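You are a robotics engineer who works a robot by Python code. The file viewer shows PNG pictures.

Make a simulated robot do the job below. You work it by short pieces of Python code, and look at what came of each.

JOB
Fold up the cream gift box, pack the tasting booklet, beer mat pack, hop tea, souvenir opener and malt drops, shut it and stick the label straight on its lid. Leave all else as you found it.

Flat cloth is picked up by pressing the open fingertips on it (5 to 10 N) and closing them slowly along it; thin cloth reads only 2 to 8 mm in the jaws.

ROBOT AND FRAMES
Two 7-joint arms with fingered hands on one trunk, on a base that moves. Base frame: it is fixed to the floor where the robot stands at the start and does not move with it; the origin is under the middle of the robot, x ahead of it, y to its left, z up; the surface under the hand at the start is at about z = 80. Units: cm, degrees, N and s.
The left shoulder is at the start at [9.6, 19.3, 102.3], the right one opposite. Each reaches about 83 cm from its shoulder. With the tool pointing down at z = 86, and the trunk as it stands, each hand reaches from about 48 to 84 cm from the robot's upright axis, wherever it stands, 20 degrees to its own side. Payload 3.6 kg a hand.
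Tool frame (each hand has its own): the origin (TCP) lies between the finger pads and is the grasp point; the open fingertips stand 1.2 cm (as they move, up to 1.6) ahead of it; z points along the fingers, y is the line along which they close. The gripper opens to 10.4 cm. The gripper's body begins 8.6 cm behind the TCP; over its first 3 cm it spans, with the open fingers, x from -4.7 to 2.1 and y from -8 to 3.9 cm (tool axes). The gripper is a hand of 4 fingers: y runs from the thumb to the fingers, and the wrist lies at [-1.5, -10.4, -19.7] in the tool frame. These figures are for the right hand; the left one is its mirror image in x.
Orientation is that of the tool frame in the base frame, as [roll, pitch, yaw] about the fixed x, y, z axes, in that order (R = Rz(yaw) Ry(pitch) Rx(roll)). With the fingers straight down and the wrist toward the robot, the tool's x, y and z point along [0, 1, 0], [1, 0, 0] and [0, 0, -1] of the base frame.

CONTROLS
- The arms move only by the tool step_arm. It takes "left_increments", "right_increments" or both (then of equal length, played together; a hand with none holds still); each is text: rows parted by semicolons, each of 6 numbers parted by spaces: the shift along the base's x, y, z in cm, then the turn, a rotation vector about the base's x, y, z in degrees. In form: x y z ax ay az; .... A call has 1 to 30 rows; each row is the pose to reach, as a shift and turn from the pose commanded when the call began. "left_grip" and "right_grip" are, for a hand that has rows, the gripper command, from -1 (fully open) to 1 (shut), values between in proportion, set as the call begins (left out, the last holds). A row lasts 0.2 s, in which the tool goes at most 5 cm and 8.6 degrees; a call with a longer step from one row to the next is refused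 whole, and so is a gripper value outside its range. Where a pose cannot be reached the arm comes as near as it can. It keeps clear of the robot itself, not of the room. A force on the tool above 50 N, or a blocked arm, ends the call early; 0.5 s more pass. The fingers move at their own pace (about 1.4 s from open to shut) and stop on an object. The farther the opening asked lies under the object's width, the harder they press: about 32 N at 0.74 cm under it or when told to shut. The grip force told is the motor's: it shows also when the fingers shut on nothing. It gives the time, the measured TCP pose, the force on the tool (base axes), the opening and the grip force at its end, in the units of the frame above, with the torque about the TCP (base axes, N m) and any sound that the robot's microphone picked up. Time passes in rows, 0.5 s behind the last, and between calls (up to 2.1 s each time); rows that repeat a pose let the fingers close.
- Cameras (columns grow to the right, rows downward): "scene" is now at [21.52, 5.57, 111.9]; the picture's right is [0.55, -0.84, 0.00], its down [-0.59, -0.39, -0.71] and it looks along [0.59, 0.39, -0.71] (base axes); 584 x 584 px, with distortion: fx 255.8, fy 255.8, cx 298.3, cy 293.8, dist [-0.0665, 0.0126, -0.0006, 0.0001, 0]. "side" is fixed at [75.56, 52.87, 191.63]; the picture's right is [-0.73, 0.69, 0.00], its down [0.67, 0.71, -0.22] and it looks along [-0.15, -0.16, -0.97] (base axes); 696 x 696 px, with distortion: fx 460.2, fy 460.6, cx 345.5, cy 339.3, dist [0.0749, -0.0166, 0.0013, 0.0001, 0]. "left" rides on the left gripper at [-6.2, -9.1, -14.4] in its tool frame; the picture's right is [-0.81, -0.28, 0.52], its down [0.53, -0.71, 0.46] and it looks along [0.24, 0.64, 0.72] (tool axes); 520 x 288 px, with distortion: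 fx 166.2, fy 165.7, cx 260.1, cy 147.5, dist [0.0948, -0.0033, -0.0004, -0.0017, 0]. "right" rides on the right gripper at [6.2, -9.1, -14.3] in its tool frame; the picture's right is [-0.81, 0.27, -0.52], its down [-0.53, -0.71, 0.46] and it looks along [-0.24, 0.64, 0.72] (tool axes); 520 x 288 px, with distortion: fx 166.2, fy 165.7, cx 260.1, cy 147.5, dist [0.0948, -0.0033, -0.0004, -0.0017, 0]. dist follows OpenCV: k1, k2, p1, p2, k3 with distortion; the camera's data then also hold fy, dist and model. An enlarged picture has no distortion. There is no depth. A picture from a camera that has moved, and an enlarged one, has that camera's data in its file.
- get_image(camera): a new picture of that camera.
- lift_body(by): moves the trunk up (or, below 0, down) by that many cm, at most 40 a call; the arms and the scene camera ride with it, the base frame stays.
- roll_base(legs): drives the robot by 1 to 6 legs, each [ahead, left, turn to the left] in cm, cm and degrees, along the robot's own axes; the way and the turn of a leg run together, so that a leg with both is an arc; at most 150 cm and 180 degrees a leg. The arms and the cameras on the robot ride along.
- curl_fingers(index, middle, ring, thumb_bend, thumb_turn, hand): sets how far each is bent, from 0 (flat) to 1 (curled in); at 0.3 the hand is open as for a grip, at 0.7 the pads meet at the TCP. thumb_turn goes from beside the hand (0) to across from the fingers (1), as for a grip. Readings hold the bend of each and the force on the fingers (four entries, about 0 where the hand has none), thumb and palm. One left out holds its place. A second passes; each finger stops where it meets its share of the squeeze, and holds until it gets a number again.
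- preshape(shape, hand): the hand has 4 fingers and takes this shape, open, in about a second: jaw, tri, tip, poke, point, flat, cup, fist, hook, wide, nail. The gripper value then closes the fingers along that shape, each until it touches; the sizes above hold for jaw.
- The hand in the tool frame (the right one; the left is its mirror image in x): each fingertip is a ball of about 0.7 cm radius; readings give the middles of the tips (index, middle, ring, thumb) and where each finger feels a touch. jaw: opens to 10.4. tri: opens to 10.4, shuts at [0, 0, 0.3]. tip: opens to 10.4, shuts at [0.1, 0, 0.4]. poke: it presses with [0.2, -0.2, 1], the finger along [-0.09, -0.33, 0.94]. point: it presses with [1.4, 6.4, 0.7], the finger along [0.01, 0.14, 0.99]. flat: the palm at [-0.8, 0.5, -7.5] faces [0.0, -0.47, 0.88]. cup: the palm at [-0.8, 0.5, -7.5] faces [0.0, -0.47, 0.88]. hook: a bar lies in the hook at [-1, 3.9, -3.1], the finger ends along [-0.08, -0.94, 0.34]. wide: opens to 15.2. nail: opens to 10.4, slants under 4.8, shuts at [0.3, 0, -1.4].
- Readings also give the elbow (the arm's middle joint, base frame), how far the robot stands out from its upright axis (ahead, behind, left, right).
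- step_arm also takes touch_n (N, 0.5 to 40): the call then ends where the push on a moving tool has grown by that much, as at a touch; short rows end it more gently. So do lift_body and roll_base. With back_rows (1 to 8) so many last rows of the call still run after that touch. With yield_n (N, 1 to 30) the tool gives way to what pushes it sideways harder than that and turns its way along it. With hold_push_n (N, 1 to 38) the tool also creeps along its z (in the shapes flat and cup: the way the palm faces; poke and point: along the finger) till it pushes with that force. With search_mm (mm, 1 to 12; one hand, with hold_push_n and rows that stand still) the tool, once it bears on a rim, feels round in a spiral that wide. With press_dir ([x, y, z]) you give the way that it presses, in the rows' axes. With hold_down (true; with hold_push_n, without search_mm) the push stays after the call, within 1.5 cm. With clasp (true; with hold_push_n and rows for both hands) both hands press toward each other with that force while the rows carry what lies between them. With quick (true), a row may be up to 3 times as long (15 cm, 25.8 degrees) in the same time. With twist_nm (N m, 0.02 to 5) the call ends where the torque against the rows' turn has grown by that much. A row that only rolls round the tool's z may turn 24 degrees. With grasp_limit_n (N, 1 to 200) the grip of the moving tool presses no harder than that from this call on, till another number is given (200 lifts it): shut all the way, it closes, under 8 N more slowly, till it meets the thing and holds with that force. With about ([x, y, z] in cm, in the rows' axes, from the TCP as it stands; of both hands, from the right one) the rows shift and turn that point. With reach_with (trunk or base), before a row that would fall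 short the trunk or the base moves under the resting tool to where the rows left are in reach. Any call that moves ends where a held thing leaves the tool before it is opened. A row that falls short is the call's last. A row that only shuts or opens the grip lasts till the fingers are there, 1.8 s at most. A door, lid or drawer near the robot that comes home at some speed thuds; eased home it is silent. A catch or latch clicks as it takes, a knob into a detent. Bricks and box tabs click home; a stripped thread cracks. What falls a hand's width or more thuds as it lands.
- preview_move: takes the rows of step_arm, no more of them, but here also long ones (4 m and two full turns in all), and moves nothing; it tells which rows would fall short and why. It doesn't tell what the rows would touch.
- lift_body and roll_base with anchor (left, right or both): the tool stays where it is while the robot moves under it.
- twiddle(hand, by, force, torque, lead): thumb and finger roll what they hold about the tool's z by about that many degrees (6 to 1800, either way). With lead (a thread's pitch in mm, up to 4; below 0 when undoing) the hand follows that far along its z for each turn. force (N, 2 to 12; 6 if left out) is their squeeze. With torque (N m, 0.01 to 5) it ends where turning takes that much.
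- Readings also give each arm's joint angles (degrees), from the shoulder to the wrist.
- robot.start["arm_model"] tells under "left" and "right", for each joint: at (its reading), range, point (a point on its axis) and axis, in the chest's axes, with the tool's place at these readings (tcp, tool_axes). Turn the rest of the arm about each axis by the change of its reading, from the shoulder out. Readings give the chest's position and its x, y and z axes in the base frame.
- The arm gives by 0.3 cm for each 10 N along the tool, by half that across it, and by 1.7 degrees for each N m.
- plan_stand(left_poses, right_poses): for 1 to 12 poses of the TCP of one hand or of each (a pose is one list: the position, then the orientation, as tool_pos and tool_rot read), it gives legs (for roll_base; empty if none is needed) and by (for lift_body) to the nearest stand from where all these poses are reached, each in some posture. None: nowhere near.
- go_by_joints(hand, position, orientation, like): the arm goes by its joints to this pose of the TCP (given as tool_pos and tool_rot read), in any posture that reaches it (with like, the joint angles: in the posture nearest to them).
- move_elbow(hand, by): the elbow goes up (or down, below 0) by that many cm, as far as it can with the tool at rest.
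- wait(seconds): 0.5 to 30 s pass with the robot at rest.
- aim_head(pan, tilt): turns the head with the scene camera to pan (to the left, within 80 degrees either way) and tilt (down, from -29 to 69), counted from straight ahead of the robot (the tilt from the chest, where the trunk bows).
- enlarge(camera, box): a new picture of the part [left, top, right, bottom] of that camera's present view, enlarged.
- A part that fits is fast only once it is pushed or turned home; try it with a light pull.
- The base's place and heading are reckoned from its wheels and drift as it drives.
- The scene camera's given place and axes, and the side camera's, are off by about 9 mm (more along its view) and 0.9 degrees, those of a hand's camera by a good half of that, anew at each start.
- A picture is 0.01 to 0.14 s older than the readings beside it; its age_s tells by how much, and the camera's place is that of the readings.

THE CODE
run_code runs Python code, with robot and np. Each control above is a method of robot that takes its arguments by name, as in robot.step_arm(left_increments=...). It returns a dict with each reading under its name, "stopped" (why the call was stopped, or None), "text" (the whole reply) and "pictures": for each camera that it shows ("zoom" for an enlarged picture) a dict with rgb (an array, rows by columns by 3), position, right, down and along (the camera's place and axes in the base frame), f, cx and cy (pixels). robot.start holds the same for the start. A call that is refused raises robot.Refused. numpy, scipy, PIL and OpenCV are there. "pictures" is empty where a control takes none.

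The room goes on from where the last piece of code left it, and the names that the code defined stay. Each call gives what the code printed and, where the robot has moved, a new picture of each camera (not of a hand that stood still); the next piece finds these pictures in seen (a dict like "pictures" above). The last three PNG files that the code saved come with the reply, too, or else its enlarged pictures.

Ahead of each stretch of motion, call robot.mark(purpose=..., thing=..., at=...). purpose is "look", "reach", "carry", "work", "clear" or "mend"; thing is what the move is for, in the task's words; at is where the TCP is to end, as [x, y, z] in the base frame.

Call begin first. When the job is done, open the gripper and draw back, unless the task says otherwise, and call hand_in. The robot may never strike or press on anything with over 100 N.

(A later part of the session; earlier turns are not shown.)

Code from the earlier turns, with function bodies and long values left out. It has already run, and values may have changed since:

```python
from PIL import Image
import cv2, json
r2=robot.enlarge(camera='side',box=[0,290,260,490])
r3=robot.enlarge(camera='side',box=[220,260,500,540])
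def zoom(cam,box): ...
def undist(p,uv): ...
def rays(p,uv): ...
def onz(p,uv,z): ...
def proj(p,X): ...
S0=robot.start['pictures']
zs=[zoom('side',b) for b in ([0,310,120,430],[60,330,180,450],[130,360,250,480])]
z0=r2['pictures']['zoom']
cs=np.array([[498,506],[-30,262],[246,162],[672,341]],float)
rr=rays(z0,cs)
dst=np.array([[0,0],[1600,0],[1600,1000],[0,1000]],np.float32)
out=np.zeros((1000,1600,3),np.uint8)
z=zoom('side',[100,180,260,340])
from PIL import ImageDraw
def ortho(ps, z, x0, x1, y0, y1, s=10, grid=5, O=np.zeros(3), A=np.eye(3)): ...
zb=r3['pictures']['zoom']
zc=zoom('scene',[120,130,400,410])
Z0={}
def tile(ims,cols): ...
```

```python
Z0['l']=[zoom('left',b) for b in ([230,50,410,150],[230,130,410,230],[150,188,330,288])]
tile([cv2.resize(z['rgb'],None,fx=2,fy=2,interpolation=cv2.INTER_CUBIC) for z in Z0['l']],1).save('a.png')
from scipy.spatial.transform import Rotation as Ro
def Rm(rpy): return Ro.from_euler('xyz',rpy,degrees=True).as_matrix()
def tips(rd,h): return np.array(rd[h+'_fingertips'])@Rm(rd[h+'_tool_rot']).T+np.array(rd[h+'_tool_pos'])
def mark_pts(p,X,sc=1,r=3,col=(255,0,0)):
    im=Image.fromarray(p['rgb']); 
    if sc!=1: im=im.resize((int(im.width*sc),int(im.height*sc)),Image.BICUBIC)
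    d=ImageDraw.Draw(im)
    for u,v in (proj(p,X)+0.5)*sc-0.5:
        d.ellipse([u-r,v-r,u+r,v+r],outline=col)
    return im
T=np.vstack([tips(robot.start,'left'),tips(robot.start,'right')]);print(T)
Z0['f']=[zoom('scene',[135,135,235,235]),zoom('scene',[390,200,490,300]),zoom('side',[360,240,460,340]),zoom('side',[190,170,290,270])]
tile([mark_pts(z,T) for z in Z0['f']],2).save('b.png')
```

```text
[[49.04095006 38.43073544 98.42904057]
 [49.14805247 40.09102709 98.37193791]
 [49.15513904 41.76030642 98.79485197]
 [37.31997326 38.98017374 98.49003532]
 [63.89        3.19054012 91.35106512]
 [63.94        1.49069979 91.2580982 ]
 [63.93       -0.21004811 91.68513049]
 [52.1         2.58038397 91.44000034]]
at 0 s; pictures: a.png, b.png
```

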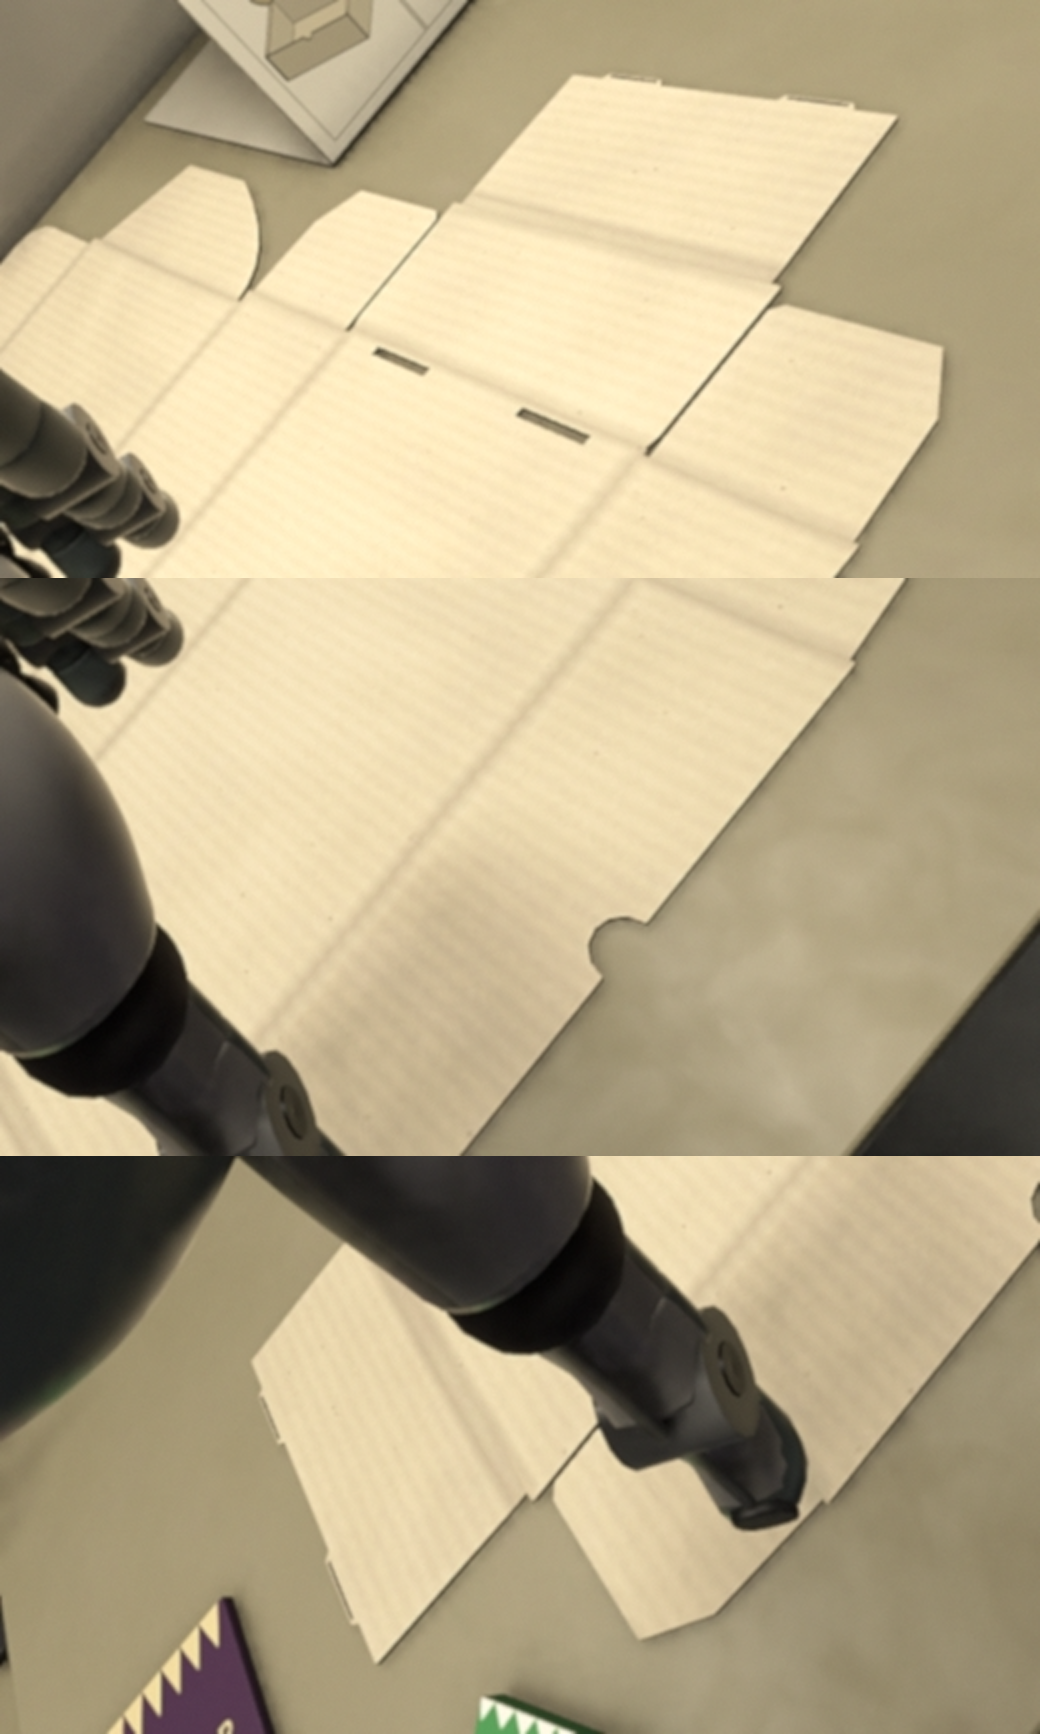

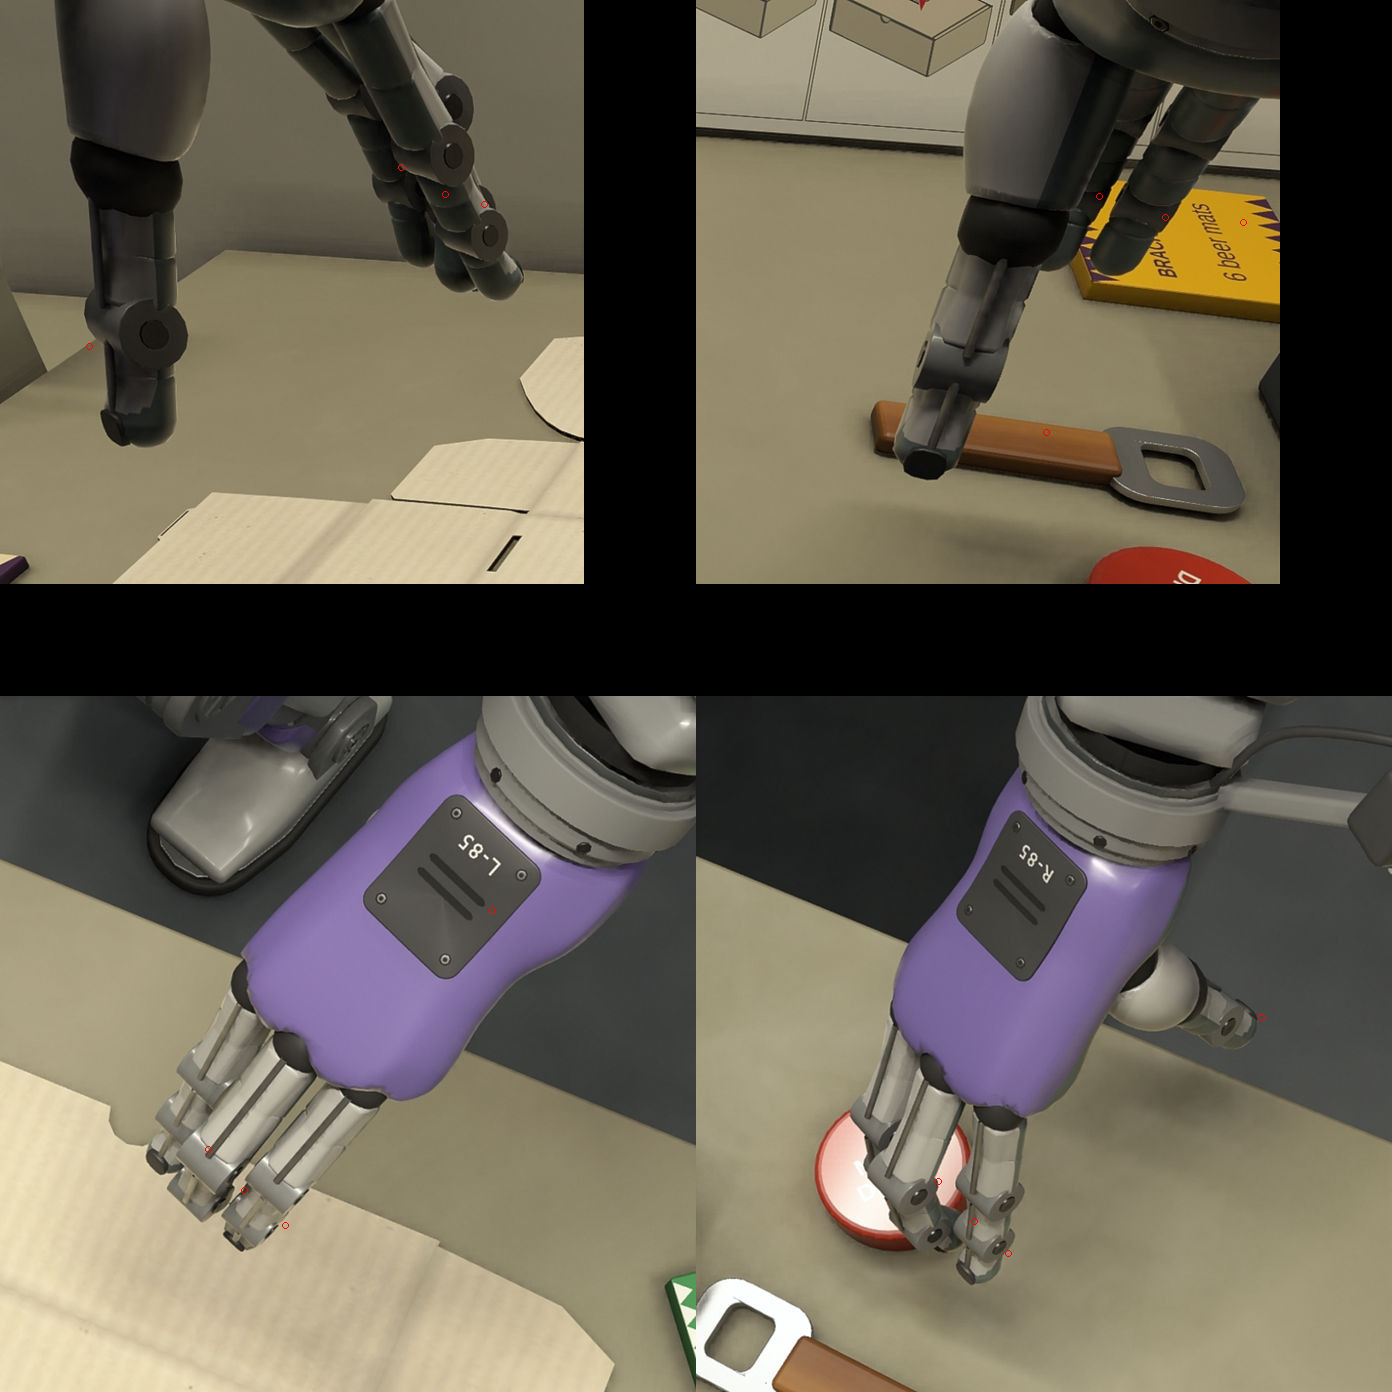

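```python
from scipy.optimize import least_squares
sd=Z0['sd'];sc=Z0['sc'];rc=Z0['r'];lc=Z0['l'];ff=Z0['f']
def h2(u,v): return ((u+0.5)/2-0.5,(v+0.5)/2-0.5)
OBS=[] # (cam, pic, uv, name, sigma_px)
def ob(cam,p,name,uv,s=1.5): OBS.append((cam,p,np.array(uv,float),name,s))
for n,p,uv in [('RIF',sd[0],(206,132)),('RIB',sd[0],(61,430)),('ROF',sd[0],(381,188)),('ROB',sd[0],(226,518)),('REF1',sd[0],(452,78)),('REF2',sd[0],(515,75)),('FWR',sd[0],(621,107)),
  ('FWL',sd[1],(337,164)),('LEF1',sd[1],(483,267)),('LEF2',sd[1],(441,218)),('LOF',sd[1],(451,396)),('LIF',sd[1],(627,487)),('LOB',sd[3],(578,227)),
  ('REB1',sd[0],(182,650)),('REB2',sd[2],(222,95)),('LEB1',sd[3],(509,355)),('LEB2',sd[3],(443,359)),('RD1',sd[2],(63,373)),('RD2',sd[2],(122,246)),('LD1',sd[3],(347,674)),('LD2',sd[3],(398,541)),
  ('LIDR',sd[2],(181,515)),('LIDL',sd[3],(160,679)),('SRF',sd[0],(504,372)),('SRB',sd[0],(425,546)),('SLF',sd[1],(215,433)),('SLB',sd[1],(141,614)),('SRF2',sd[0],(544,308)),('SRB2',sd[0],(465,481)),('SLF2',sd[1],(252,368)),('SLB2',sd[1],(179,547)),
  ('NR',sd[1],(64,52)),('SHEET',sd[2],(126,102))]: ob('side',p,n,uv)
ob('side',zb,'LIB',(580,424),1.0)
for n,p,uv in [('RIF',sc[2],(524,407)),('RIB',sc[2],(503,188)),('ROF',sc[2],(294,396)),('ROB',sc[2],(311,163)),('REF1',sc[2],(263,505)),('REF2',sc[2],(186,521)),('FWR',sc[2],(36,516)),
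  ('FWL',sc[0],(314,436)),('LEF1',sc[0],(156,385)),('LEF2',sc[0],(199,412)),('LOF',sc[0],(220,293)),('LIF',sc[0],(49,263)),('LIB',sc[0],(232,95)),('LOB',sc[0],(396,101)),
  ('REB1',sc[2],(300,96)),('REB2',sc[2],(250,79)),('LEB1',sc[0],(459,47)),('LEB2',sc[0],(513,40)),('RD1',sc[4],(399,287)),('RD2',sc[4],(394,334)),('LD1',sc[3],(212,246)),('LD2',sc[3],(177,287)),
  ('LIDR',sc[4],(281,256)),('LIDL',sc[3],(342,233)),('SRF',sc[2],(89,285)),('SRB',sc[2],(117,173)),('SLF',sc[0],(476,238)),('SLB',sc[0],(548,139)),('SRF2',sc[2],(65,333)),('SRB2',sc[2],(96,213)),('SLF2',sc[0],(433,280)),('SLB2',sc[0],(512,175)),('NR',sc[1],(194,480))]:
    if n[0]=='S':
        # slot corners: 1 = far-right of slot in the side picture's sense; mapped below
        continue
    ob('scene',p,n,uv)
# slots: side SRF (504,372) is the outer-back corner of right front slot; SRF2 inner-front
ob('scene',sc[2],'SRF',(89,285));ob('scene',sc[2],'SRB',(117,173));ob('scene',sc[2],'SRF2',(65,333));ob('scene',sc[2],'SRB2',(96,213))
ob('scene',sc[0],'SLF',(476,238));ob('scene',sc[0],'SLB',(548,139));ob('scene',sc[0],'SLF2',(433,280));ob('scene',sc[0],'SLB2',(512,175))
for n,p,uv in [('RIF',rc[1],(830,283)),('RIB',rc[0],(881,392)),('ROF',rc[1],(532,249)),('ROB',rc[0],(660,297)),('REF1',rc[1],(416,445)),('REF2',rc[1],(252,488)),('REB1',rc[0],(673,201)),('REB2',rc[0],(612,151)),('RD1',rc[0],(707,18)),('RD2',rc[0],(682,74)),
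  ('SRF',rc[0],(204,417)),('SRF2',rc[0],(107,506)),('SRB',rc[0],(340,229)),('SRB2',rc[0],(271,289))]: ob('right',p,n,h2(*uv),1.0)
for n,p,uv in [('RIF',lc[0],(897,115)),('RIB',lc[0],(572,75)),('ROF',lc[0],(781,286)),('ROB',lc[0],(453,203)),('REF1',lc[0],(943,347)),('REF2',lc[0],(938,417)),('FWR',lc[0],(858,545)),('REB1',lc[0],(361,190)),('RD1',lc[0],(190,166)),('RD2',lc[0],(245,180)),('LIDR',lc[0],(92,238)),
  ('NR',lc[1],(647,345)),('LIF',lc[2],(376,507)),('LIB',lc[2],(251,204)),('LEF1',lc[2],(640,483)),('LEF2',lc[2],(714,457)),('FWL',lc[2],(829,347)),('LOF',lc[2],(533,344)),('SRF',lc[0],(520,407)),('SRF2',lc[0],(585,444)),('SRB',lc[0],(378,346)),('SRB2',lc[0],(425,376))]: ob('left',p,n,h2(*uv),1.2)
OBS=[o for o in OBS if o[3]!='SHEET']
KN={'T%d'%i:T[i] for i in range(8)}
for c,p,n,uv,s in [('scene',ff[0],'T3',(144,417),5),('scene',ff[0],'T0',(497,275),4),('scene',ff[0],'T1',(457,270),5),('scene',ff[0],'T2',(413,245),4),('scene',ff[1],'T7',(232,447),5),('scene',ff[1],'T6',(420,252),4),
  ('side',ff[2],'T0',(166,457),5),('side',ff[2],'T2',(244,535),5),('side',ff[3],'T7',(542,333),4),('side',ff[3],'T4',(285,570),4),('left',lc[0],'T0',h2(153,520),3),('left',lc[1],'T1',h2(97,100),3),('left',lc[2],'T3',h2(770,334),5)]: ob(c,p,n,uv,s)
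CAL={c:np.zeros(6) for c in ['scene','side','left','right']}
def corr(p,c):
    A=np.stack([p['right'],p['down'],p['along']],1)
    q=dict(p); q['position']=p['position']+A@c[:3]
    B=A@Ro.from_rotvec(np.radians(c[3:])).as_matrix()
    q['right'],q['down'],q['along']=B.T
    return q
names=sorted({o[3] for o in OBS if o[3] not in KN})
cams=list(CAL)
P0=np.array([onz(*[(o[1],o[2]) for o in OBS if o[3]==n][0],79.5)[0] for n in names])
def res(x):
    C=x[:24].reshape(4,6);P=dict(zip(names,x[24:].reshape(-1,3)));P.update(KN)
    r=[]
    for c,p,uv,n,s in OBS:
        r+=list((proj(corr(p,C[cams.index(c)]),P[n])[0]-uv)/s)
    for i,c in enumerate(cams):
        k=1 if i<2 else 0.55
        r+=list(C[i]/(k*np.array([.6,.6,1.2,.6,.6,.6])))
    zz=np.array([P[n][2] for n in names if n[0]=='S']); r+=list((zz-zz.mean())/0.03)
    return np.array(r)
sol=least_squares(res,np.r_[np.zeros(24),P0.ravel()],loss='soft_l1')
print(sol.cost,len(sol.fun)); print(np.round(sol.x[:24].reshape(4,6),2))
PT=dict(zip(names,sol.x[24:].reshape(-1,3)))
for n in names: print(n,np.round(PT[n],2))
for i,o in enumerate(OBS):
    if np.abs(sol.fun[2*i:2*i+2]).max()>1.5: print(o[0],o[3],np.round(sol.fun[2*i:2*i+2],1))
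for i,c in enumerate(cams): CAL[c]=sol.x[6*i:6*i+6]
```

```text
21.664912752673743 262
[[ 0.46 -0.03 -3.71  0.31  0.37  0.46]
 [ 0.5  -0.09 -0.96 -0.03  0.27  0.23]
 [-0.17 -0.04 -0.56 -0.06  0.08 -0.05]
 [-0.5   0.3  -0.29 -0.11 -0.2   0.28]]
FWL [39.36 44.58 80.38]
FWR [48.67 22.93 80.3 ]
LD1 [77.15 67.36 80.36]
LD2 [72.07 65.14 80.36]
LEB1 [63.63 63.07 80.36]
LEB2 [65.7  61.32 80.34]
LEF1 [38.11 52.13 80.31]
LEF2 [37.93 49.34 80.38]
LIB [54.01 68.59 80.41]
LIDL [82.7  62.33 80.31]
LIDR [91.45 42.15 80.26]
LIF [40.66 62.92 80.37]
LOB [57.91 61.39 80.39]
LOF [43.21 55.08 80.34]
NR [44.42 32.74 80.35]
RD1 [91.2  34.6  80.31]
RD2 [86.06 32.37 80.34]
REB1 [78.71 27.72 80.32]
REB2 [78.94 30.49 80.32]
REF1 [53.17 16.8  80.37]
REF2 [51.06 18.59 80.39]
RIB [76.2  16.97 80.36]
RIF [62.74 11.2  80.38]
ROB [73.62 24.77 80.35]
ROF [58.91 18.41 80.31]
SLB [59.34 52.52 80.36]
SLB2 [56.18 51.64 80.36]
SLF [51.66 49.24 80.36]
SLF2 [48.5  48.37 80.37]
SRB [68.3  31.5  80.36]
SRB2 [65.11 30.61 80.36]
SRF [60.64 28.22 80.36]
SRF2 [57.43 27.33 80.37]
left T3 [-1.5 -3.5]
at 0 s; pictures: none, as the robot has not moved
```

```python
def C(cam,p): return corr(p,CAL[cam])
d=(PT['LIF']-PT['RIF'])+(PT['LIB']-PT['RIB'])+(PT['LD1']-PT['RD1'])
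th=np.degrees(np.arctan2(-d[0],d[1]));print(th)
O=np.mean([PT[n] for n in ['LOF','LOB','ROF','ROB']],0);O[2]=0;print(O)
A=Rm([0,0,th])
for n in names: print(n,np.round((PT[n]-O)@A,2))
ortho([C('side',z) for z in [S0['side'],zb]+sd],80.35,-22,44,-32,32,s=20,grid=2,O=O,A=A).save('a.png')
Z0['it']=[zoom('side',b) for b in ([100,180,260,340],[440,300,560,440])]
ortho([C('side',z) for z in [S0['side'],zb]+Z0['it']],80.1,-40,50,-75,50,s=12,grid=5,O=O,A=A).save('b.png')
```

```text
23.192242959942675
[58.41183874 39.91292135  0.        ]
FWL [-15.67  11.79  80.38]
FWR [-15.64 -11.77  80.3 ]
LD1 [28.03 17.85 80.36]
LD2 [22.49 17.81 80.36]
LEB1 [13.92 19.24 80.36]
LEB2 [15.13 16.8  80.34]
LEF1 [-13.85  19.23  80.31]
LEF2 [-15.11  16.73  80.38]
LIB [ 7.25 28.09 80.41]
LIDL [31.15 11.04 80.31]
LIDR [ 31.25 -10.95  80.26]
LIF [-7.26 28.14 80.37]
LOB [ 8.   19.94 80.39]
LOF [-8.   19.93 80.34]
NR [-15.69  -1.08  80.35]
RD1 [ 28.05 -17.8   80.31]
RD2 [ 22.45 -17.82  80.34]
REB1 [ 13.86 -19.2   80.32]
REB2 [ 15.16 -16.75  80.32]
REF1 [-13.92 -19.18  80.37]
REF2 [-15.15 -16.71  80.39]
RIB [  7.31 -28.09  80.36]
RIF [ -7.33 -28.1   80.38]
ROB [  8.02 -19.91  80.35]
ROF [ -8.01 -19.96  80.31]
SLB [ 5.82 11.22 80.36]
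SLB2 [ 2.57 11.66 80.36]
SLF [-2.54 11.23 80.36]
SLF2 [-5.78 11.68 80.37]
SRB [  5.78 -11.63  80.36]
SRB2 [  2.5  -11.19  80.36]
SRF [ -2.55 -11.62  80.36]
SRF2 [ -5.86 -11.18  80.37]
at 0 s; pictures: a.png, b.png
```

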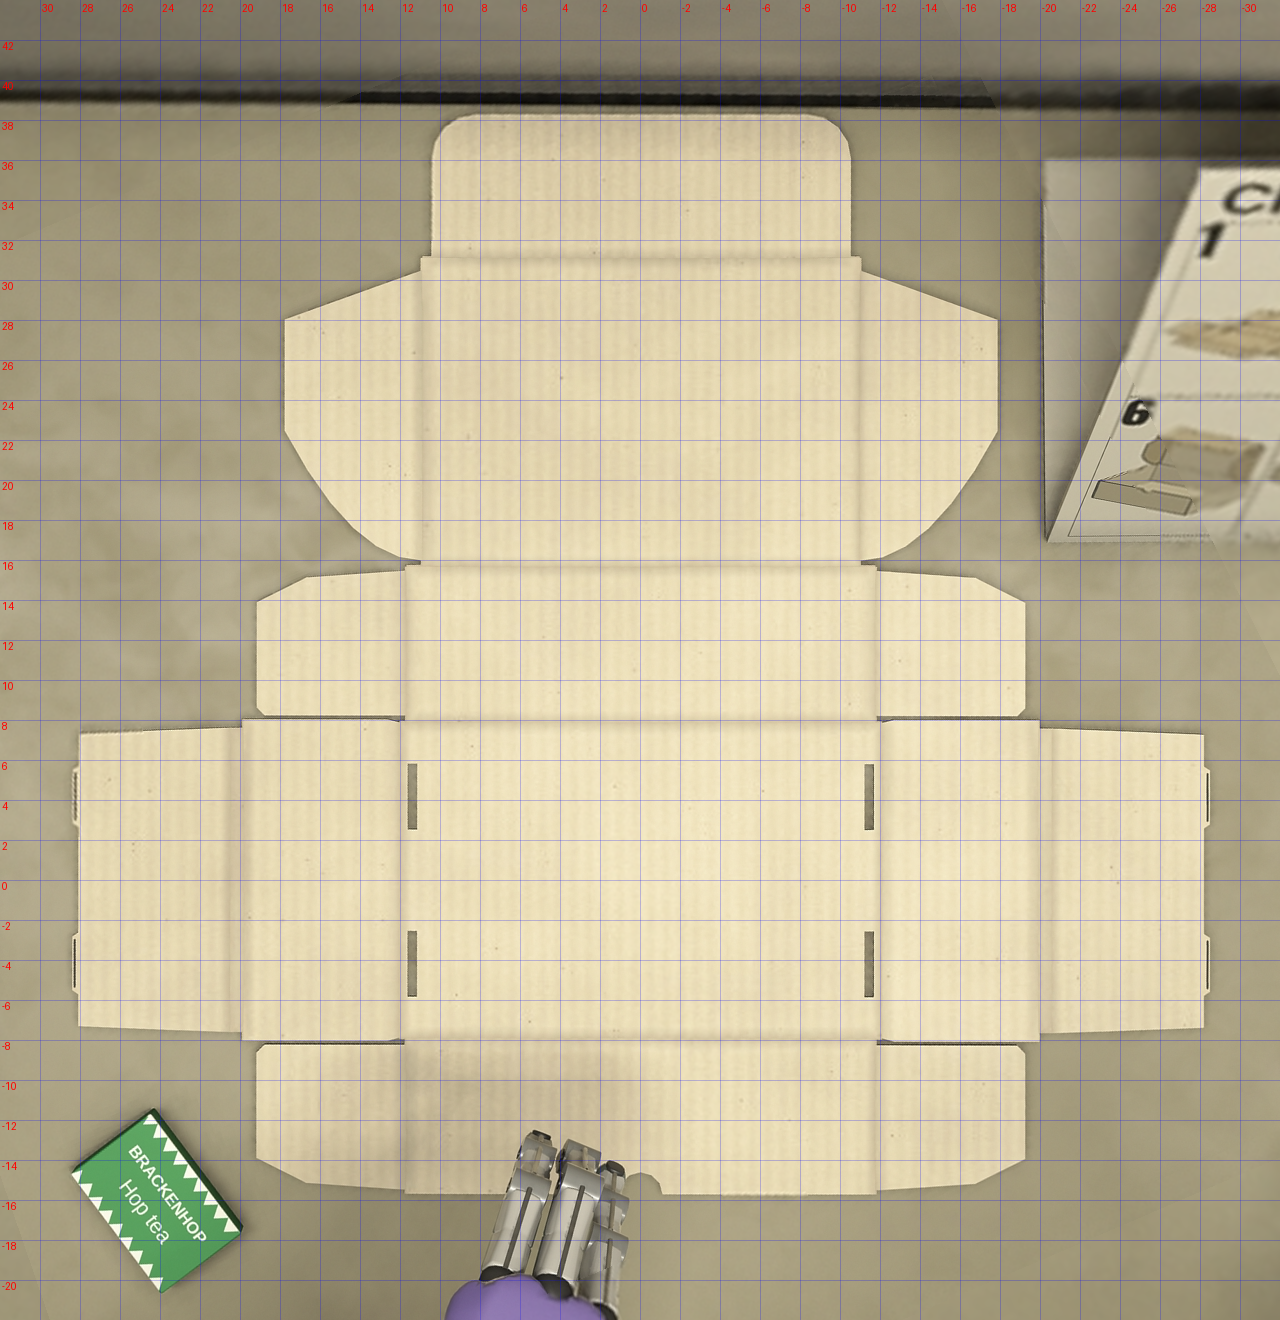

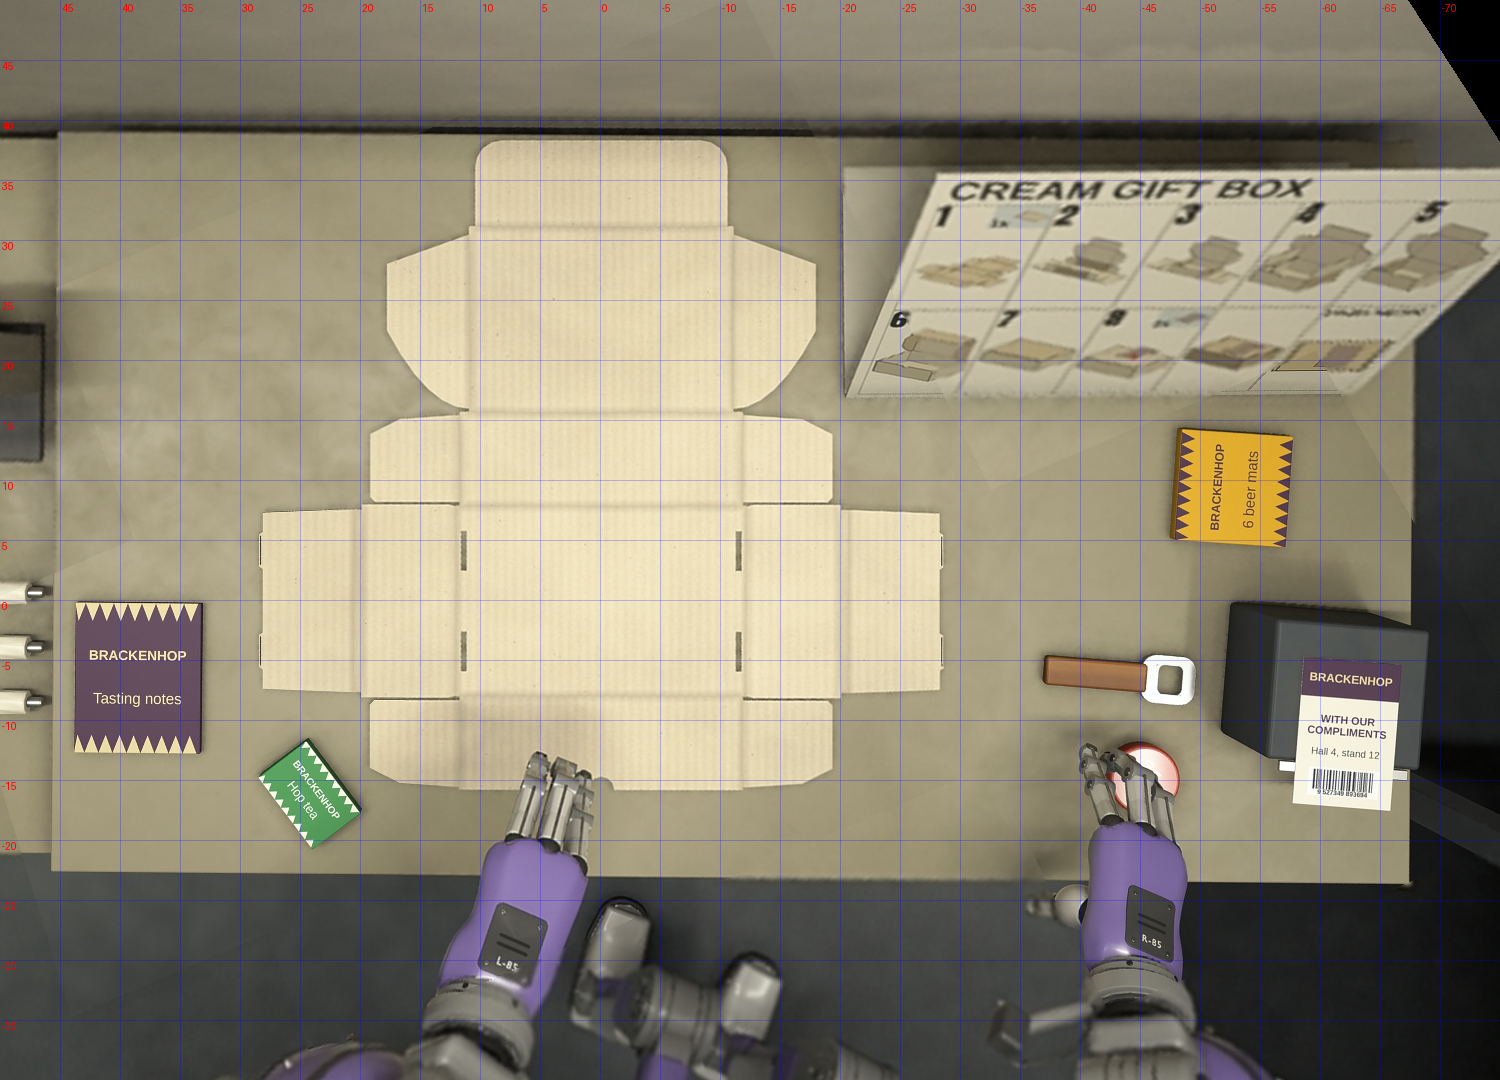

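```python
AM=robot.start['arm_model']
def rodr(a,t):
    K=np.array([[0,-a[2],a[1]],[a[2],0,-a[0]],[-a[1],a[0],0]]);return np.eye(3)+np.sin(t)*K+(1-np.cos(t))*K@K
MD={h:dict(at=np.array(AM[h]['at']),pt=np.array(AM[h]['point']),ax=np.array(AM[h]['axis'])/np.linalg.norm(AM[h]['axis'],axis=1,keepdims=True),rg=np.array(AM[h]['range']),tcp=np.array(AM[h]['tcp']),R=np.array(AM[h]['tool_axes']).T) for h in ['left','right']}
def fk(h,q):
    m=MD[h];R=np.eye(3);t=np.zeros(3);pts=[];axs=[]
    for i in range(7):
        pts.append(R@m['pt'][i]+t);axs.append(R@m['ax'][i])
        Ri=rodr(m['ax'][i],np.radians(q[i]-m['at'][i]))
        t=t+R@(m['pt'][i]-Ri@m['pt'][i]);R=R@Ri
    return R@m['tcp']+t,R@m['R'],np.array(pts),np.array(axs)
def ik(h,p,R,q0,it=60):
    m=MD[h];q=np.array(q0,float);mid=m['rg'].mean(1);half=(m['rg'][:,1]-m['rg'][:,0])/2
    for k in range(it):
        t,Rt,pts,axs=fk(h,q)
        e=np.r_[(p-t)/20,Ro.from_matrix(R@Rt.T).as_rotvec()]
        J=np.vstack([np.cross(axs,t-pts).T/20,axs.T])
        Jp=J.T@np.linalg.inv(J@J.T+1e-3*np.eye(6))
        x=(q-mid)/half
        g=-0.25*x**7 if k<it-10 else 0*x
        dq=Jp@e+(np.eye(7)-Jp@J)@g
        dq*=min(1,0.3/np.abs(dq).max()) if np.abs(dq).max()>0 else 1
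        q=np.clip(q+np.degrees(dq),m['rg'][:,0],m['rg'][:,1])
    t,Rt,pts,axs=fk(h,q)
    err=np.linalg.norm(p-t)+np.degrees(Ro.from_matrix(R@Rt.T).magnitude())/5
    return q,err,np.min(np.minimum(q-m['rg'][:,0],m['rg'][:,1]-q)),pts
RD=np.array([[0,1,0],[1,0,0],[0,0,-1.]]).T
def ori(psi,tau=0,rho=0):
    # in the box frame: psi heading of tool y, tau fingers tilted toward tool y, rho fingers tilted to the left
    return Rm([0,0,psi])@Rm([rho,0,0])@Rm([0,-tau,0])@RD
print(np.round(ori(0,30),2),np.round(ori(0,0,20),2))
Q0={h:np.array(robot.start[h+'_joint angles']) for h in MD}
poses=[('right',(-14,-7,81),ori(0,5)),('right',(-3,-7,86),ori(0,10)),('left',(2,6,81),ori(-30,10)),('left',(12,17,81),ori(-90,5)),('left',(12,17,81),ori(-60,5)),('left',(12,17,81),ori(0,0)),('left',(10,10,88),ori(0,0)),
 ('left',(0,26,81),ori(-90,5)),('left',(0,16,95),ori(-90,10)),('left',(0,12,83),ori(-90,0)),('left',(-12,17,84),ori(-30,0)),('left',(-5,23,81),ori(0,5)),('left',(0,0,105),ori(0,40)),('left',(0,0,82),ori(0,0))]
for (ru,cx_,cz,bow) in [(-61,8,103.4,36.8),(-56,8,103.4,36.8),(-56,6,113,27),(-52,6,113,27),(-52,3,122,15),(-48,3,122,15)]:
    Rc=Rm([0,bow,0]);pc=np.array([ru+cx_,0,cz]);out=[]
    for h,p,R in poses:
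        q,e,mg,pts=ik(h,Rc.T@(np.array(p)-pc),Rc.T@R,Q0[h])
        out.append('%4d'%mg if e<0.3 else ' X%2d'%min(e,99))
    print(ru,cz,' '.join(out))
```

```text
[[ 0.    0.87  0.5 ]
 [ 1.    0.    0.  ]
 [ 0.    0.5  -0.87]] [[ 0.    1.    0.  ]
 [ 0.94  0.    0.34]
 [ 0.34  0.   -0.94]]
-61 103.4    7   25   43  X 5   29   39   32   22   21   30   15   23   19   29
-56 103.4  X 1   15   30  X 0   39   35   30   26   25   32    4   12   14   27
-56 113    7   22   40  X 3   44   45   36   28   29   35   11   21   12   29
-52 113    0   14   30   23   45   41   33   30   31   36    3   12    6   25
-52 122   16   28   43  X 5   31   43   41   29   32   36   17   29   18   34
-48 122   11   20   39  X 1   45   46   37   31   33   37   10   21   11   29
at 0 s; pictures: none, as the robot has not moved
```

```python
def show(r,keys=None):
    if r.get('stopped'): print('STOPPED:',r['stopped'])
    print(r['text'] if keys is None else '\n'.join('%s: %s'%(k,r.get(k)) for k in keys))
def W(p): return O+A@np.array(p,float)
def B(p): return (np.array(p,float)-O)@A
def leg_to(r,u,v,hd):
    x,y,h0=r['robot x, y, heading']; t=W([u,v,0])[:2]-[x,y]; dth=th+hd-h0
    a=np.radians(h0+dth/2); s=np.sinc(np.radians(dth/2)/np.pi)
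    return [float((np.cos(a)*t[0]+np.sin(a)*t[1])/s),float((-np.sin(a)*t[0]+np.cos(a)*t[1])/s),float(dth)]
robot.mark(purpose='reach',thing='cream gift box',at=W([0,0,100]).tolist())
r=robot.lift_body(by=14); show(r)
r=robot.roll_base(legs=[leg_to(r,-54,0,0)]); show(r)
r=robot.aim_head(pan=0,tilt=48); show(r,['head pan, tilt'])
LAST=r
```

```text
time_s: 2.3
left_tool_pos: [43.18, 38.94, 112.68]
left_tool_rot: [179.9, -0.1, 90.0]
left_force: [0.1, -0.1, 0.4]
left_wrist_torque: [0.01, -0.01, -0.01]
left_gripper_width: 10.37
left_grasp_force: 0.0
left_shape: jaw
left_bend: [0.3, 0.3, 0.3, 0.3, 0.97]
left_finger forces: [0.0, 0.0, 0.1, 0.0, 0.1, 0.1]
left_fingertips: [[-0.55, 5.82, 0.33], [1.11, 5.93, 0.39], [2.78, 5.94, -0.03], [0.02, -5.9, 0.27]]
left_joint angles: [51.3, 94.7, 8.2, 115.0, 91.3, -81.9, 25.8]
left_elbow: [8.74, 50.35, 119.04]
right_tool_pos: [58.14, 2.63, 105.61]
right_tool_rot: [-179.8, 0.1, 90.1]
right_force: [0.4, 0.6, 0.3]
right_wrist_torque: [-0.01, 0.0, 0.02]
right_gripper_width: 10.39
right_grasp_force: 0.0
right_shape: jaw
right_bend: [0.3, 0.3, 0.3, 0.3, 0.97]
right_finger forces: [0.0, 0.1, 0.0, 0.1, 0.0, 0.1]
right_fingertips: [[0.61, 5.86, 0.31], [-1.09, 5.91, 0.4], [-2.79, 5.9, -0.03], [0.0, -5.93, 0.22]]
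right_joint angles: [95.0, -2.7, -36.3, 90.7, 16.3, -115.2, 40.8]
right_elbow: [36.68, -16.05, 104.94]
trunk travel left (down, up): [-39.0, 14.6]
robot x, y, heading: [-0.22, 0.06, -0.0]
stands out: [65.7, 26.1, 56.9, 26.0]
chest position: [5.52, 0.02, 116.47]
chest axes: [[0.8733, 0.0, -0.4872], [0.0, 1.0, 0.0], [0.4872, 0.0, 0.8733]]
head pan, tilt: [33.3, 44.9]
time_s: 4.7
left_tool_pos: [33.08, 71.74, 112.87]
left_tool_rot: [179.9, 0.0, 113.3]
left_force: [0.3, -0.1, 0.2]
left_wrist_torque: [0.0, -0.01, 0.02]
left_gripper_width: 10.37
left_grasp_force: 0.0
left_shape: jaw
left_bend: [0.3, 0.3, 0.3, 0.3, 0.97]
left_finger forces: [0.0, 0.0, 0.0, 0.0, 0.0, 0.0]
left_fingertips: [[-0.55, 5.82, 0.33], [1.11, 5.93, 0.39], [2.78, 5.94, -0.03], [0.02, -5.9, 0.27]]
left_joint angles: [51.2, 94.9, 8.3, 114.9, 91.6, -81.9, 25.7]
left_elbow: [-2.84, 68.4, 119.33]
right_tool_pos: [61.28, 44.47, 105.57]
right_tool_rot: [-179.9, 0.0, 113.4]
right_force: [-0.3, -0.7, 0.3]
right_wrist_torque: [0.0, 0.02, 0.01]
right_gripper_width: 10.39
right_grasp_force: 0.1
right_shape: jaw
right_bend: [0.3, 0.3, 0.3, 0.3, 0.97]
right_finger forces: [0.0, 0.1, 0.1, 0.0, 0.0, 0.0]
right_fingertips: [[0.61, 5.86, 0.31], [-1.09, 5.91, 0.4], [-2.79, 5.9, -0.03], [0.0, -5.93, 0.22]]
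right_joint angles: [95.0, -2.7, -36.3, 90.8, 16.3, -115.2, 40.8]
right_elbow: [48.87, 18.7, 104.8]
trunk travel left (down, up): [-38.8, 14.8]
robot x, y, heading: [9.22, 18.5, 23.6]
stands out: [65.7, 26.1, 56.9, 26.0]
chest position: [14.07, 21.15, 116.56]
chest axes: [[0.8013, 0.3471, -0.4872], [-0.3976, 0.9176, -0.0002], [0.447, 0.1939, 0.8733]]
head pan, tilt: [33.3, 44.9]
head pan, tilt: [0.0, 48.0]
at 6 s; pictures: scene, right, left, side
```

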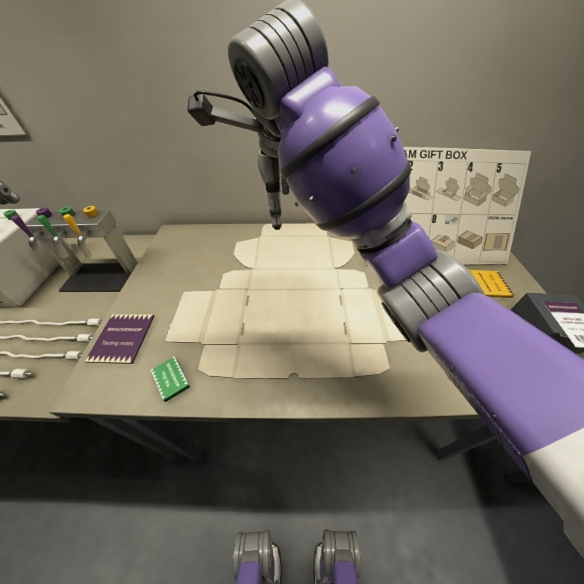

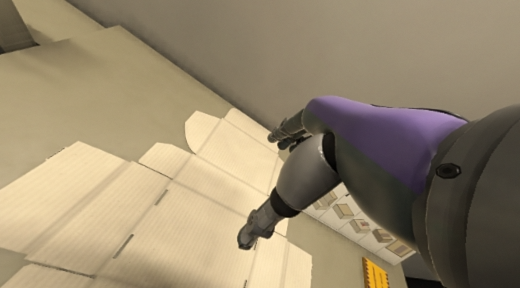

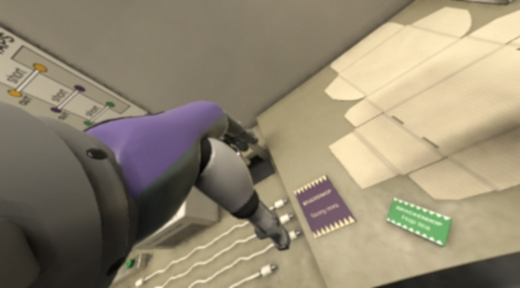

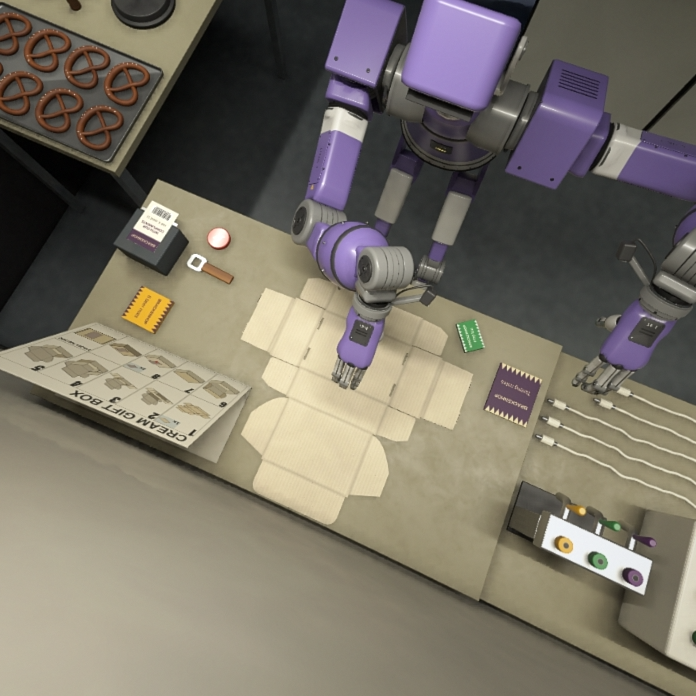

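```python
ZT=80.35
def mir(P): return [(u,-v) for u,v in P]
EAR=[(8.2,11.8),(8.2,18.85),(8.55,19.2),(13.9,19.2),(15.14,16.75),(15.45,11.8)]
DUST=[(16,11),(16.15,12),(16.7,13.2),(17.6,14.4),(18.9,15.5),(20.5,16.6),(22.47,17.82),(28.04,17.82),(30.5,11)]
# name: (parent, hinge point (u,v), outward direction, polygon)
PAN={'base':(None,None,None,[(-7.85,-12.05),(7.85,-12.05),(7.85,12.05),(-7.85,12.05)]),
 'F':('base',(-7.85,0),(-1,0),[(-7.85,-11.8),(-15.66,-11.8),(-15.66,-1.08),(-14.9,-.75),(-14.6,0),(-14.9,.75),(-15.66,1.08),(-15.66,11.8),(-7.85,11.8)]),
 'K':('base',(7.85,0),(1,0),[(7.85,-11.8),(15.75,-11.8),(15.75,11.8),(7.85,11.8)]),
 'lid':('K',(15.75,0),(1,0),[(15.75,-11),(31.2,-11),(31.2,11),(15.75,11)]),
 'tuck':('lid',(31.15,0),(1,0),[(31.15,-10.5),(36.2,-10.5),(37.7,-9.9),(38.3,-8.4),(38.3,8.4),(37.7,9.9),(36.2,10.5),(31.15,10.5)])}
for s,nm in ((1,'L'),(-1,'R')):
    f=lambda P:[(u,s*v) for u,v in P]
    PAN['eK'+nm]=('K',(0,s*11.8),(0,s),f(EAR)); PAN['eF'+nm]=('F',(0,s*11.8),(0,s),f([(-u,v) for u,v in EAR]))
    PAN['d'+nm]=('lid',(0,s*11),(0,s),f(DUST))
    PAN['o'+nm]=('base',(0,s*12.05),(0,s),f([(-8,12.05),(-8,19.94),(8,19.94),(8,12.05)]))
    PAN['s'+nm]=('o'+nm,(0,s*19.94),(0,s),f([(-7.62,19.94),(-7.6,20.55),(7.6,20.55),(7.62,19.94)]))
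    PAN['i'+nm]=('s'+nm,(0,s*20.55),(0,s),f([(-7.6,20.55),(-7.29,28.1),(7.29,28.1),(7.6,20.55)]))
ST=dict(u=0,v=0,yaw=0)
def ptf(name,st):
    par,hp,od,_=PAN[name]
    if par is None: return Rm([0,0,st['yaw']]),np.array([st['u'],st['v'],ZT-0.1+st.get('dz',0)])
    R,t=ptf(par,st); ax=np.cross([od[0],od[1],0],[0,0,1.]); Ri=rodr(ax,np.radians(st.get(name,0))); h=np.array([hp[0],hp[1],0.])
    return R@Ri,t+R@(h-Ri@h)
def bp(name,u,v,n=0,st=None):
    R,t=ptf(name,st or ST); return R@np.array([u,v,n])+t
REG={c:np.zeros(3) for c in CAL}
def CC(cam,p):
    q=corr(p,CAL[cam])
    if cam=='side':
        Rz=Rm([0,0,SREG[2]]); q=dict(q); q['position']=O+Rz@(q['position']-O)+A@np.array([SREG[0],SREG[1],0])
        for k in ('right','down','along'): q[k]=Rz@q[k]
    return q
SREG=np.zeros(3)
def pb(cam,p,X): return proj(CC(cam,p),np.atleast_2d(X)@A.T+O)
def overlay(cam,p,st=None,sc=1,pts=None,only=None):
    st=st or ST
    im=Image.fromarray(p['rgb'])
    if sc!=1: im=im.resize((int(im.width*sc),int(im.height*sc)),Image.BICUBIC)
    d=ImageDraw.Draw(im,'RGBA')
    for n,(par,hp,od,poly) in PAN.items():
        if only is not None and n not in only: continue
        X=np.array([bp(n,u,v,0.1,st) for u,v in poly+poly[:1]])
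        X=np.vstack([np.linspace(X[i],X[i+1],6) for i in range(len(X)-1)])
        q=CC(cam,p)
        if (((X@A.T+O)-q['position'])@q['along']).min()<1: continue
        uv=(pb(cam,p,X)+.5)*sc-.5
        d.line([tuple(x) for x in uv],fill=(255,0,0,150))
    if pts is not None:
        for u,v in (pb(cam,p,pts)+.5)*sc-.5: d.ellipse([u-3,v-3,u+3,v+3],outline=(0,255,255))
    return im
def zoomat(cam,X,half):
    p=robot.get_image(camera=cam)['pictures'][cam]; h,w=p['rgb'].shape[:2]
    u,v=pb(cam,p,X)[0]; hy=half*h/w
    u=np.clip(u,half,w-half);v=np.clip(v,hy,h-hy)
    return zoom(cam,[int(round(u-half)),int(round(v-hy)),int(round(u+half)),int(round(v+hy))])
Z1=dict(sc=[zoom('scene',[155,240,295,380]),zoom('scene',[260,250,400,390])],r=zoom('right',[0,90,340,288]),l=zoom('left',[300,0,520,170]))
tile([overlay('scene',z,sc=1.4) for z in Z1['sc']],2).save('a.png')
tile([overlay('right',Z1['r'],sc=2.5),overlay('left',Z1['l'],sc=2.5)],1).save('b.png')
TB=np.array([B(t) for t in np.vstack([tips(LAST,'left'),tips(LAST,'right')])])
tile([overlay('side',zoomat('side',TB[i],45),pts=TB) for i in (1,5)],2).save('c.png')
```

```text
at 6 s; pictures: a.png, b.png, c.png
```

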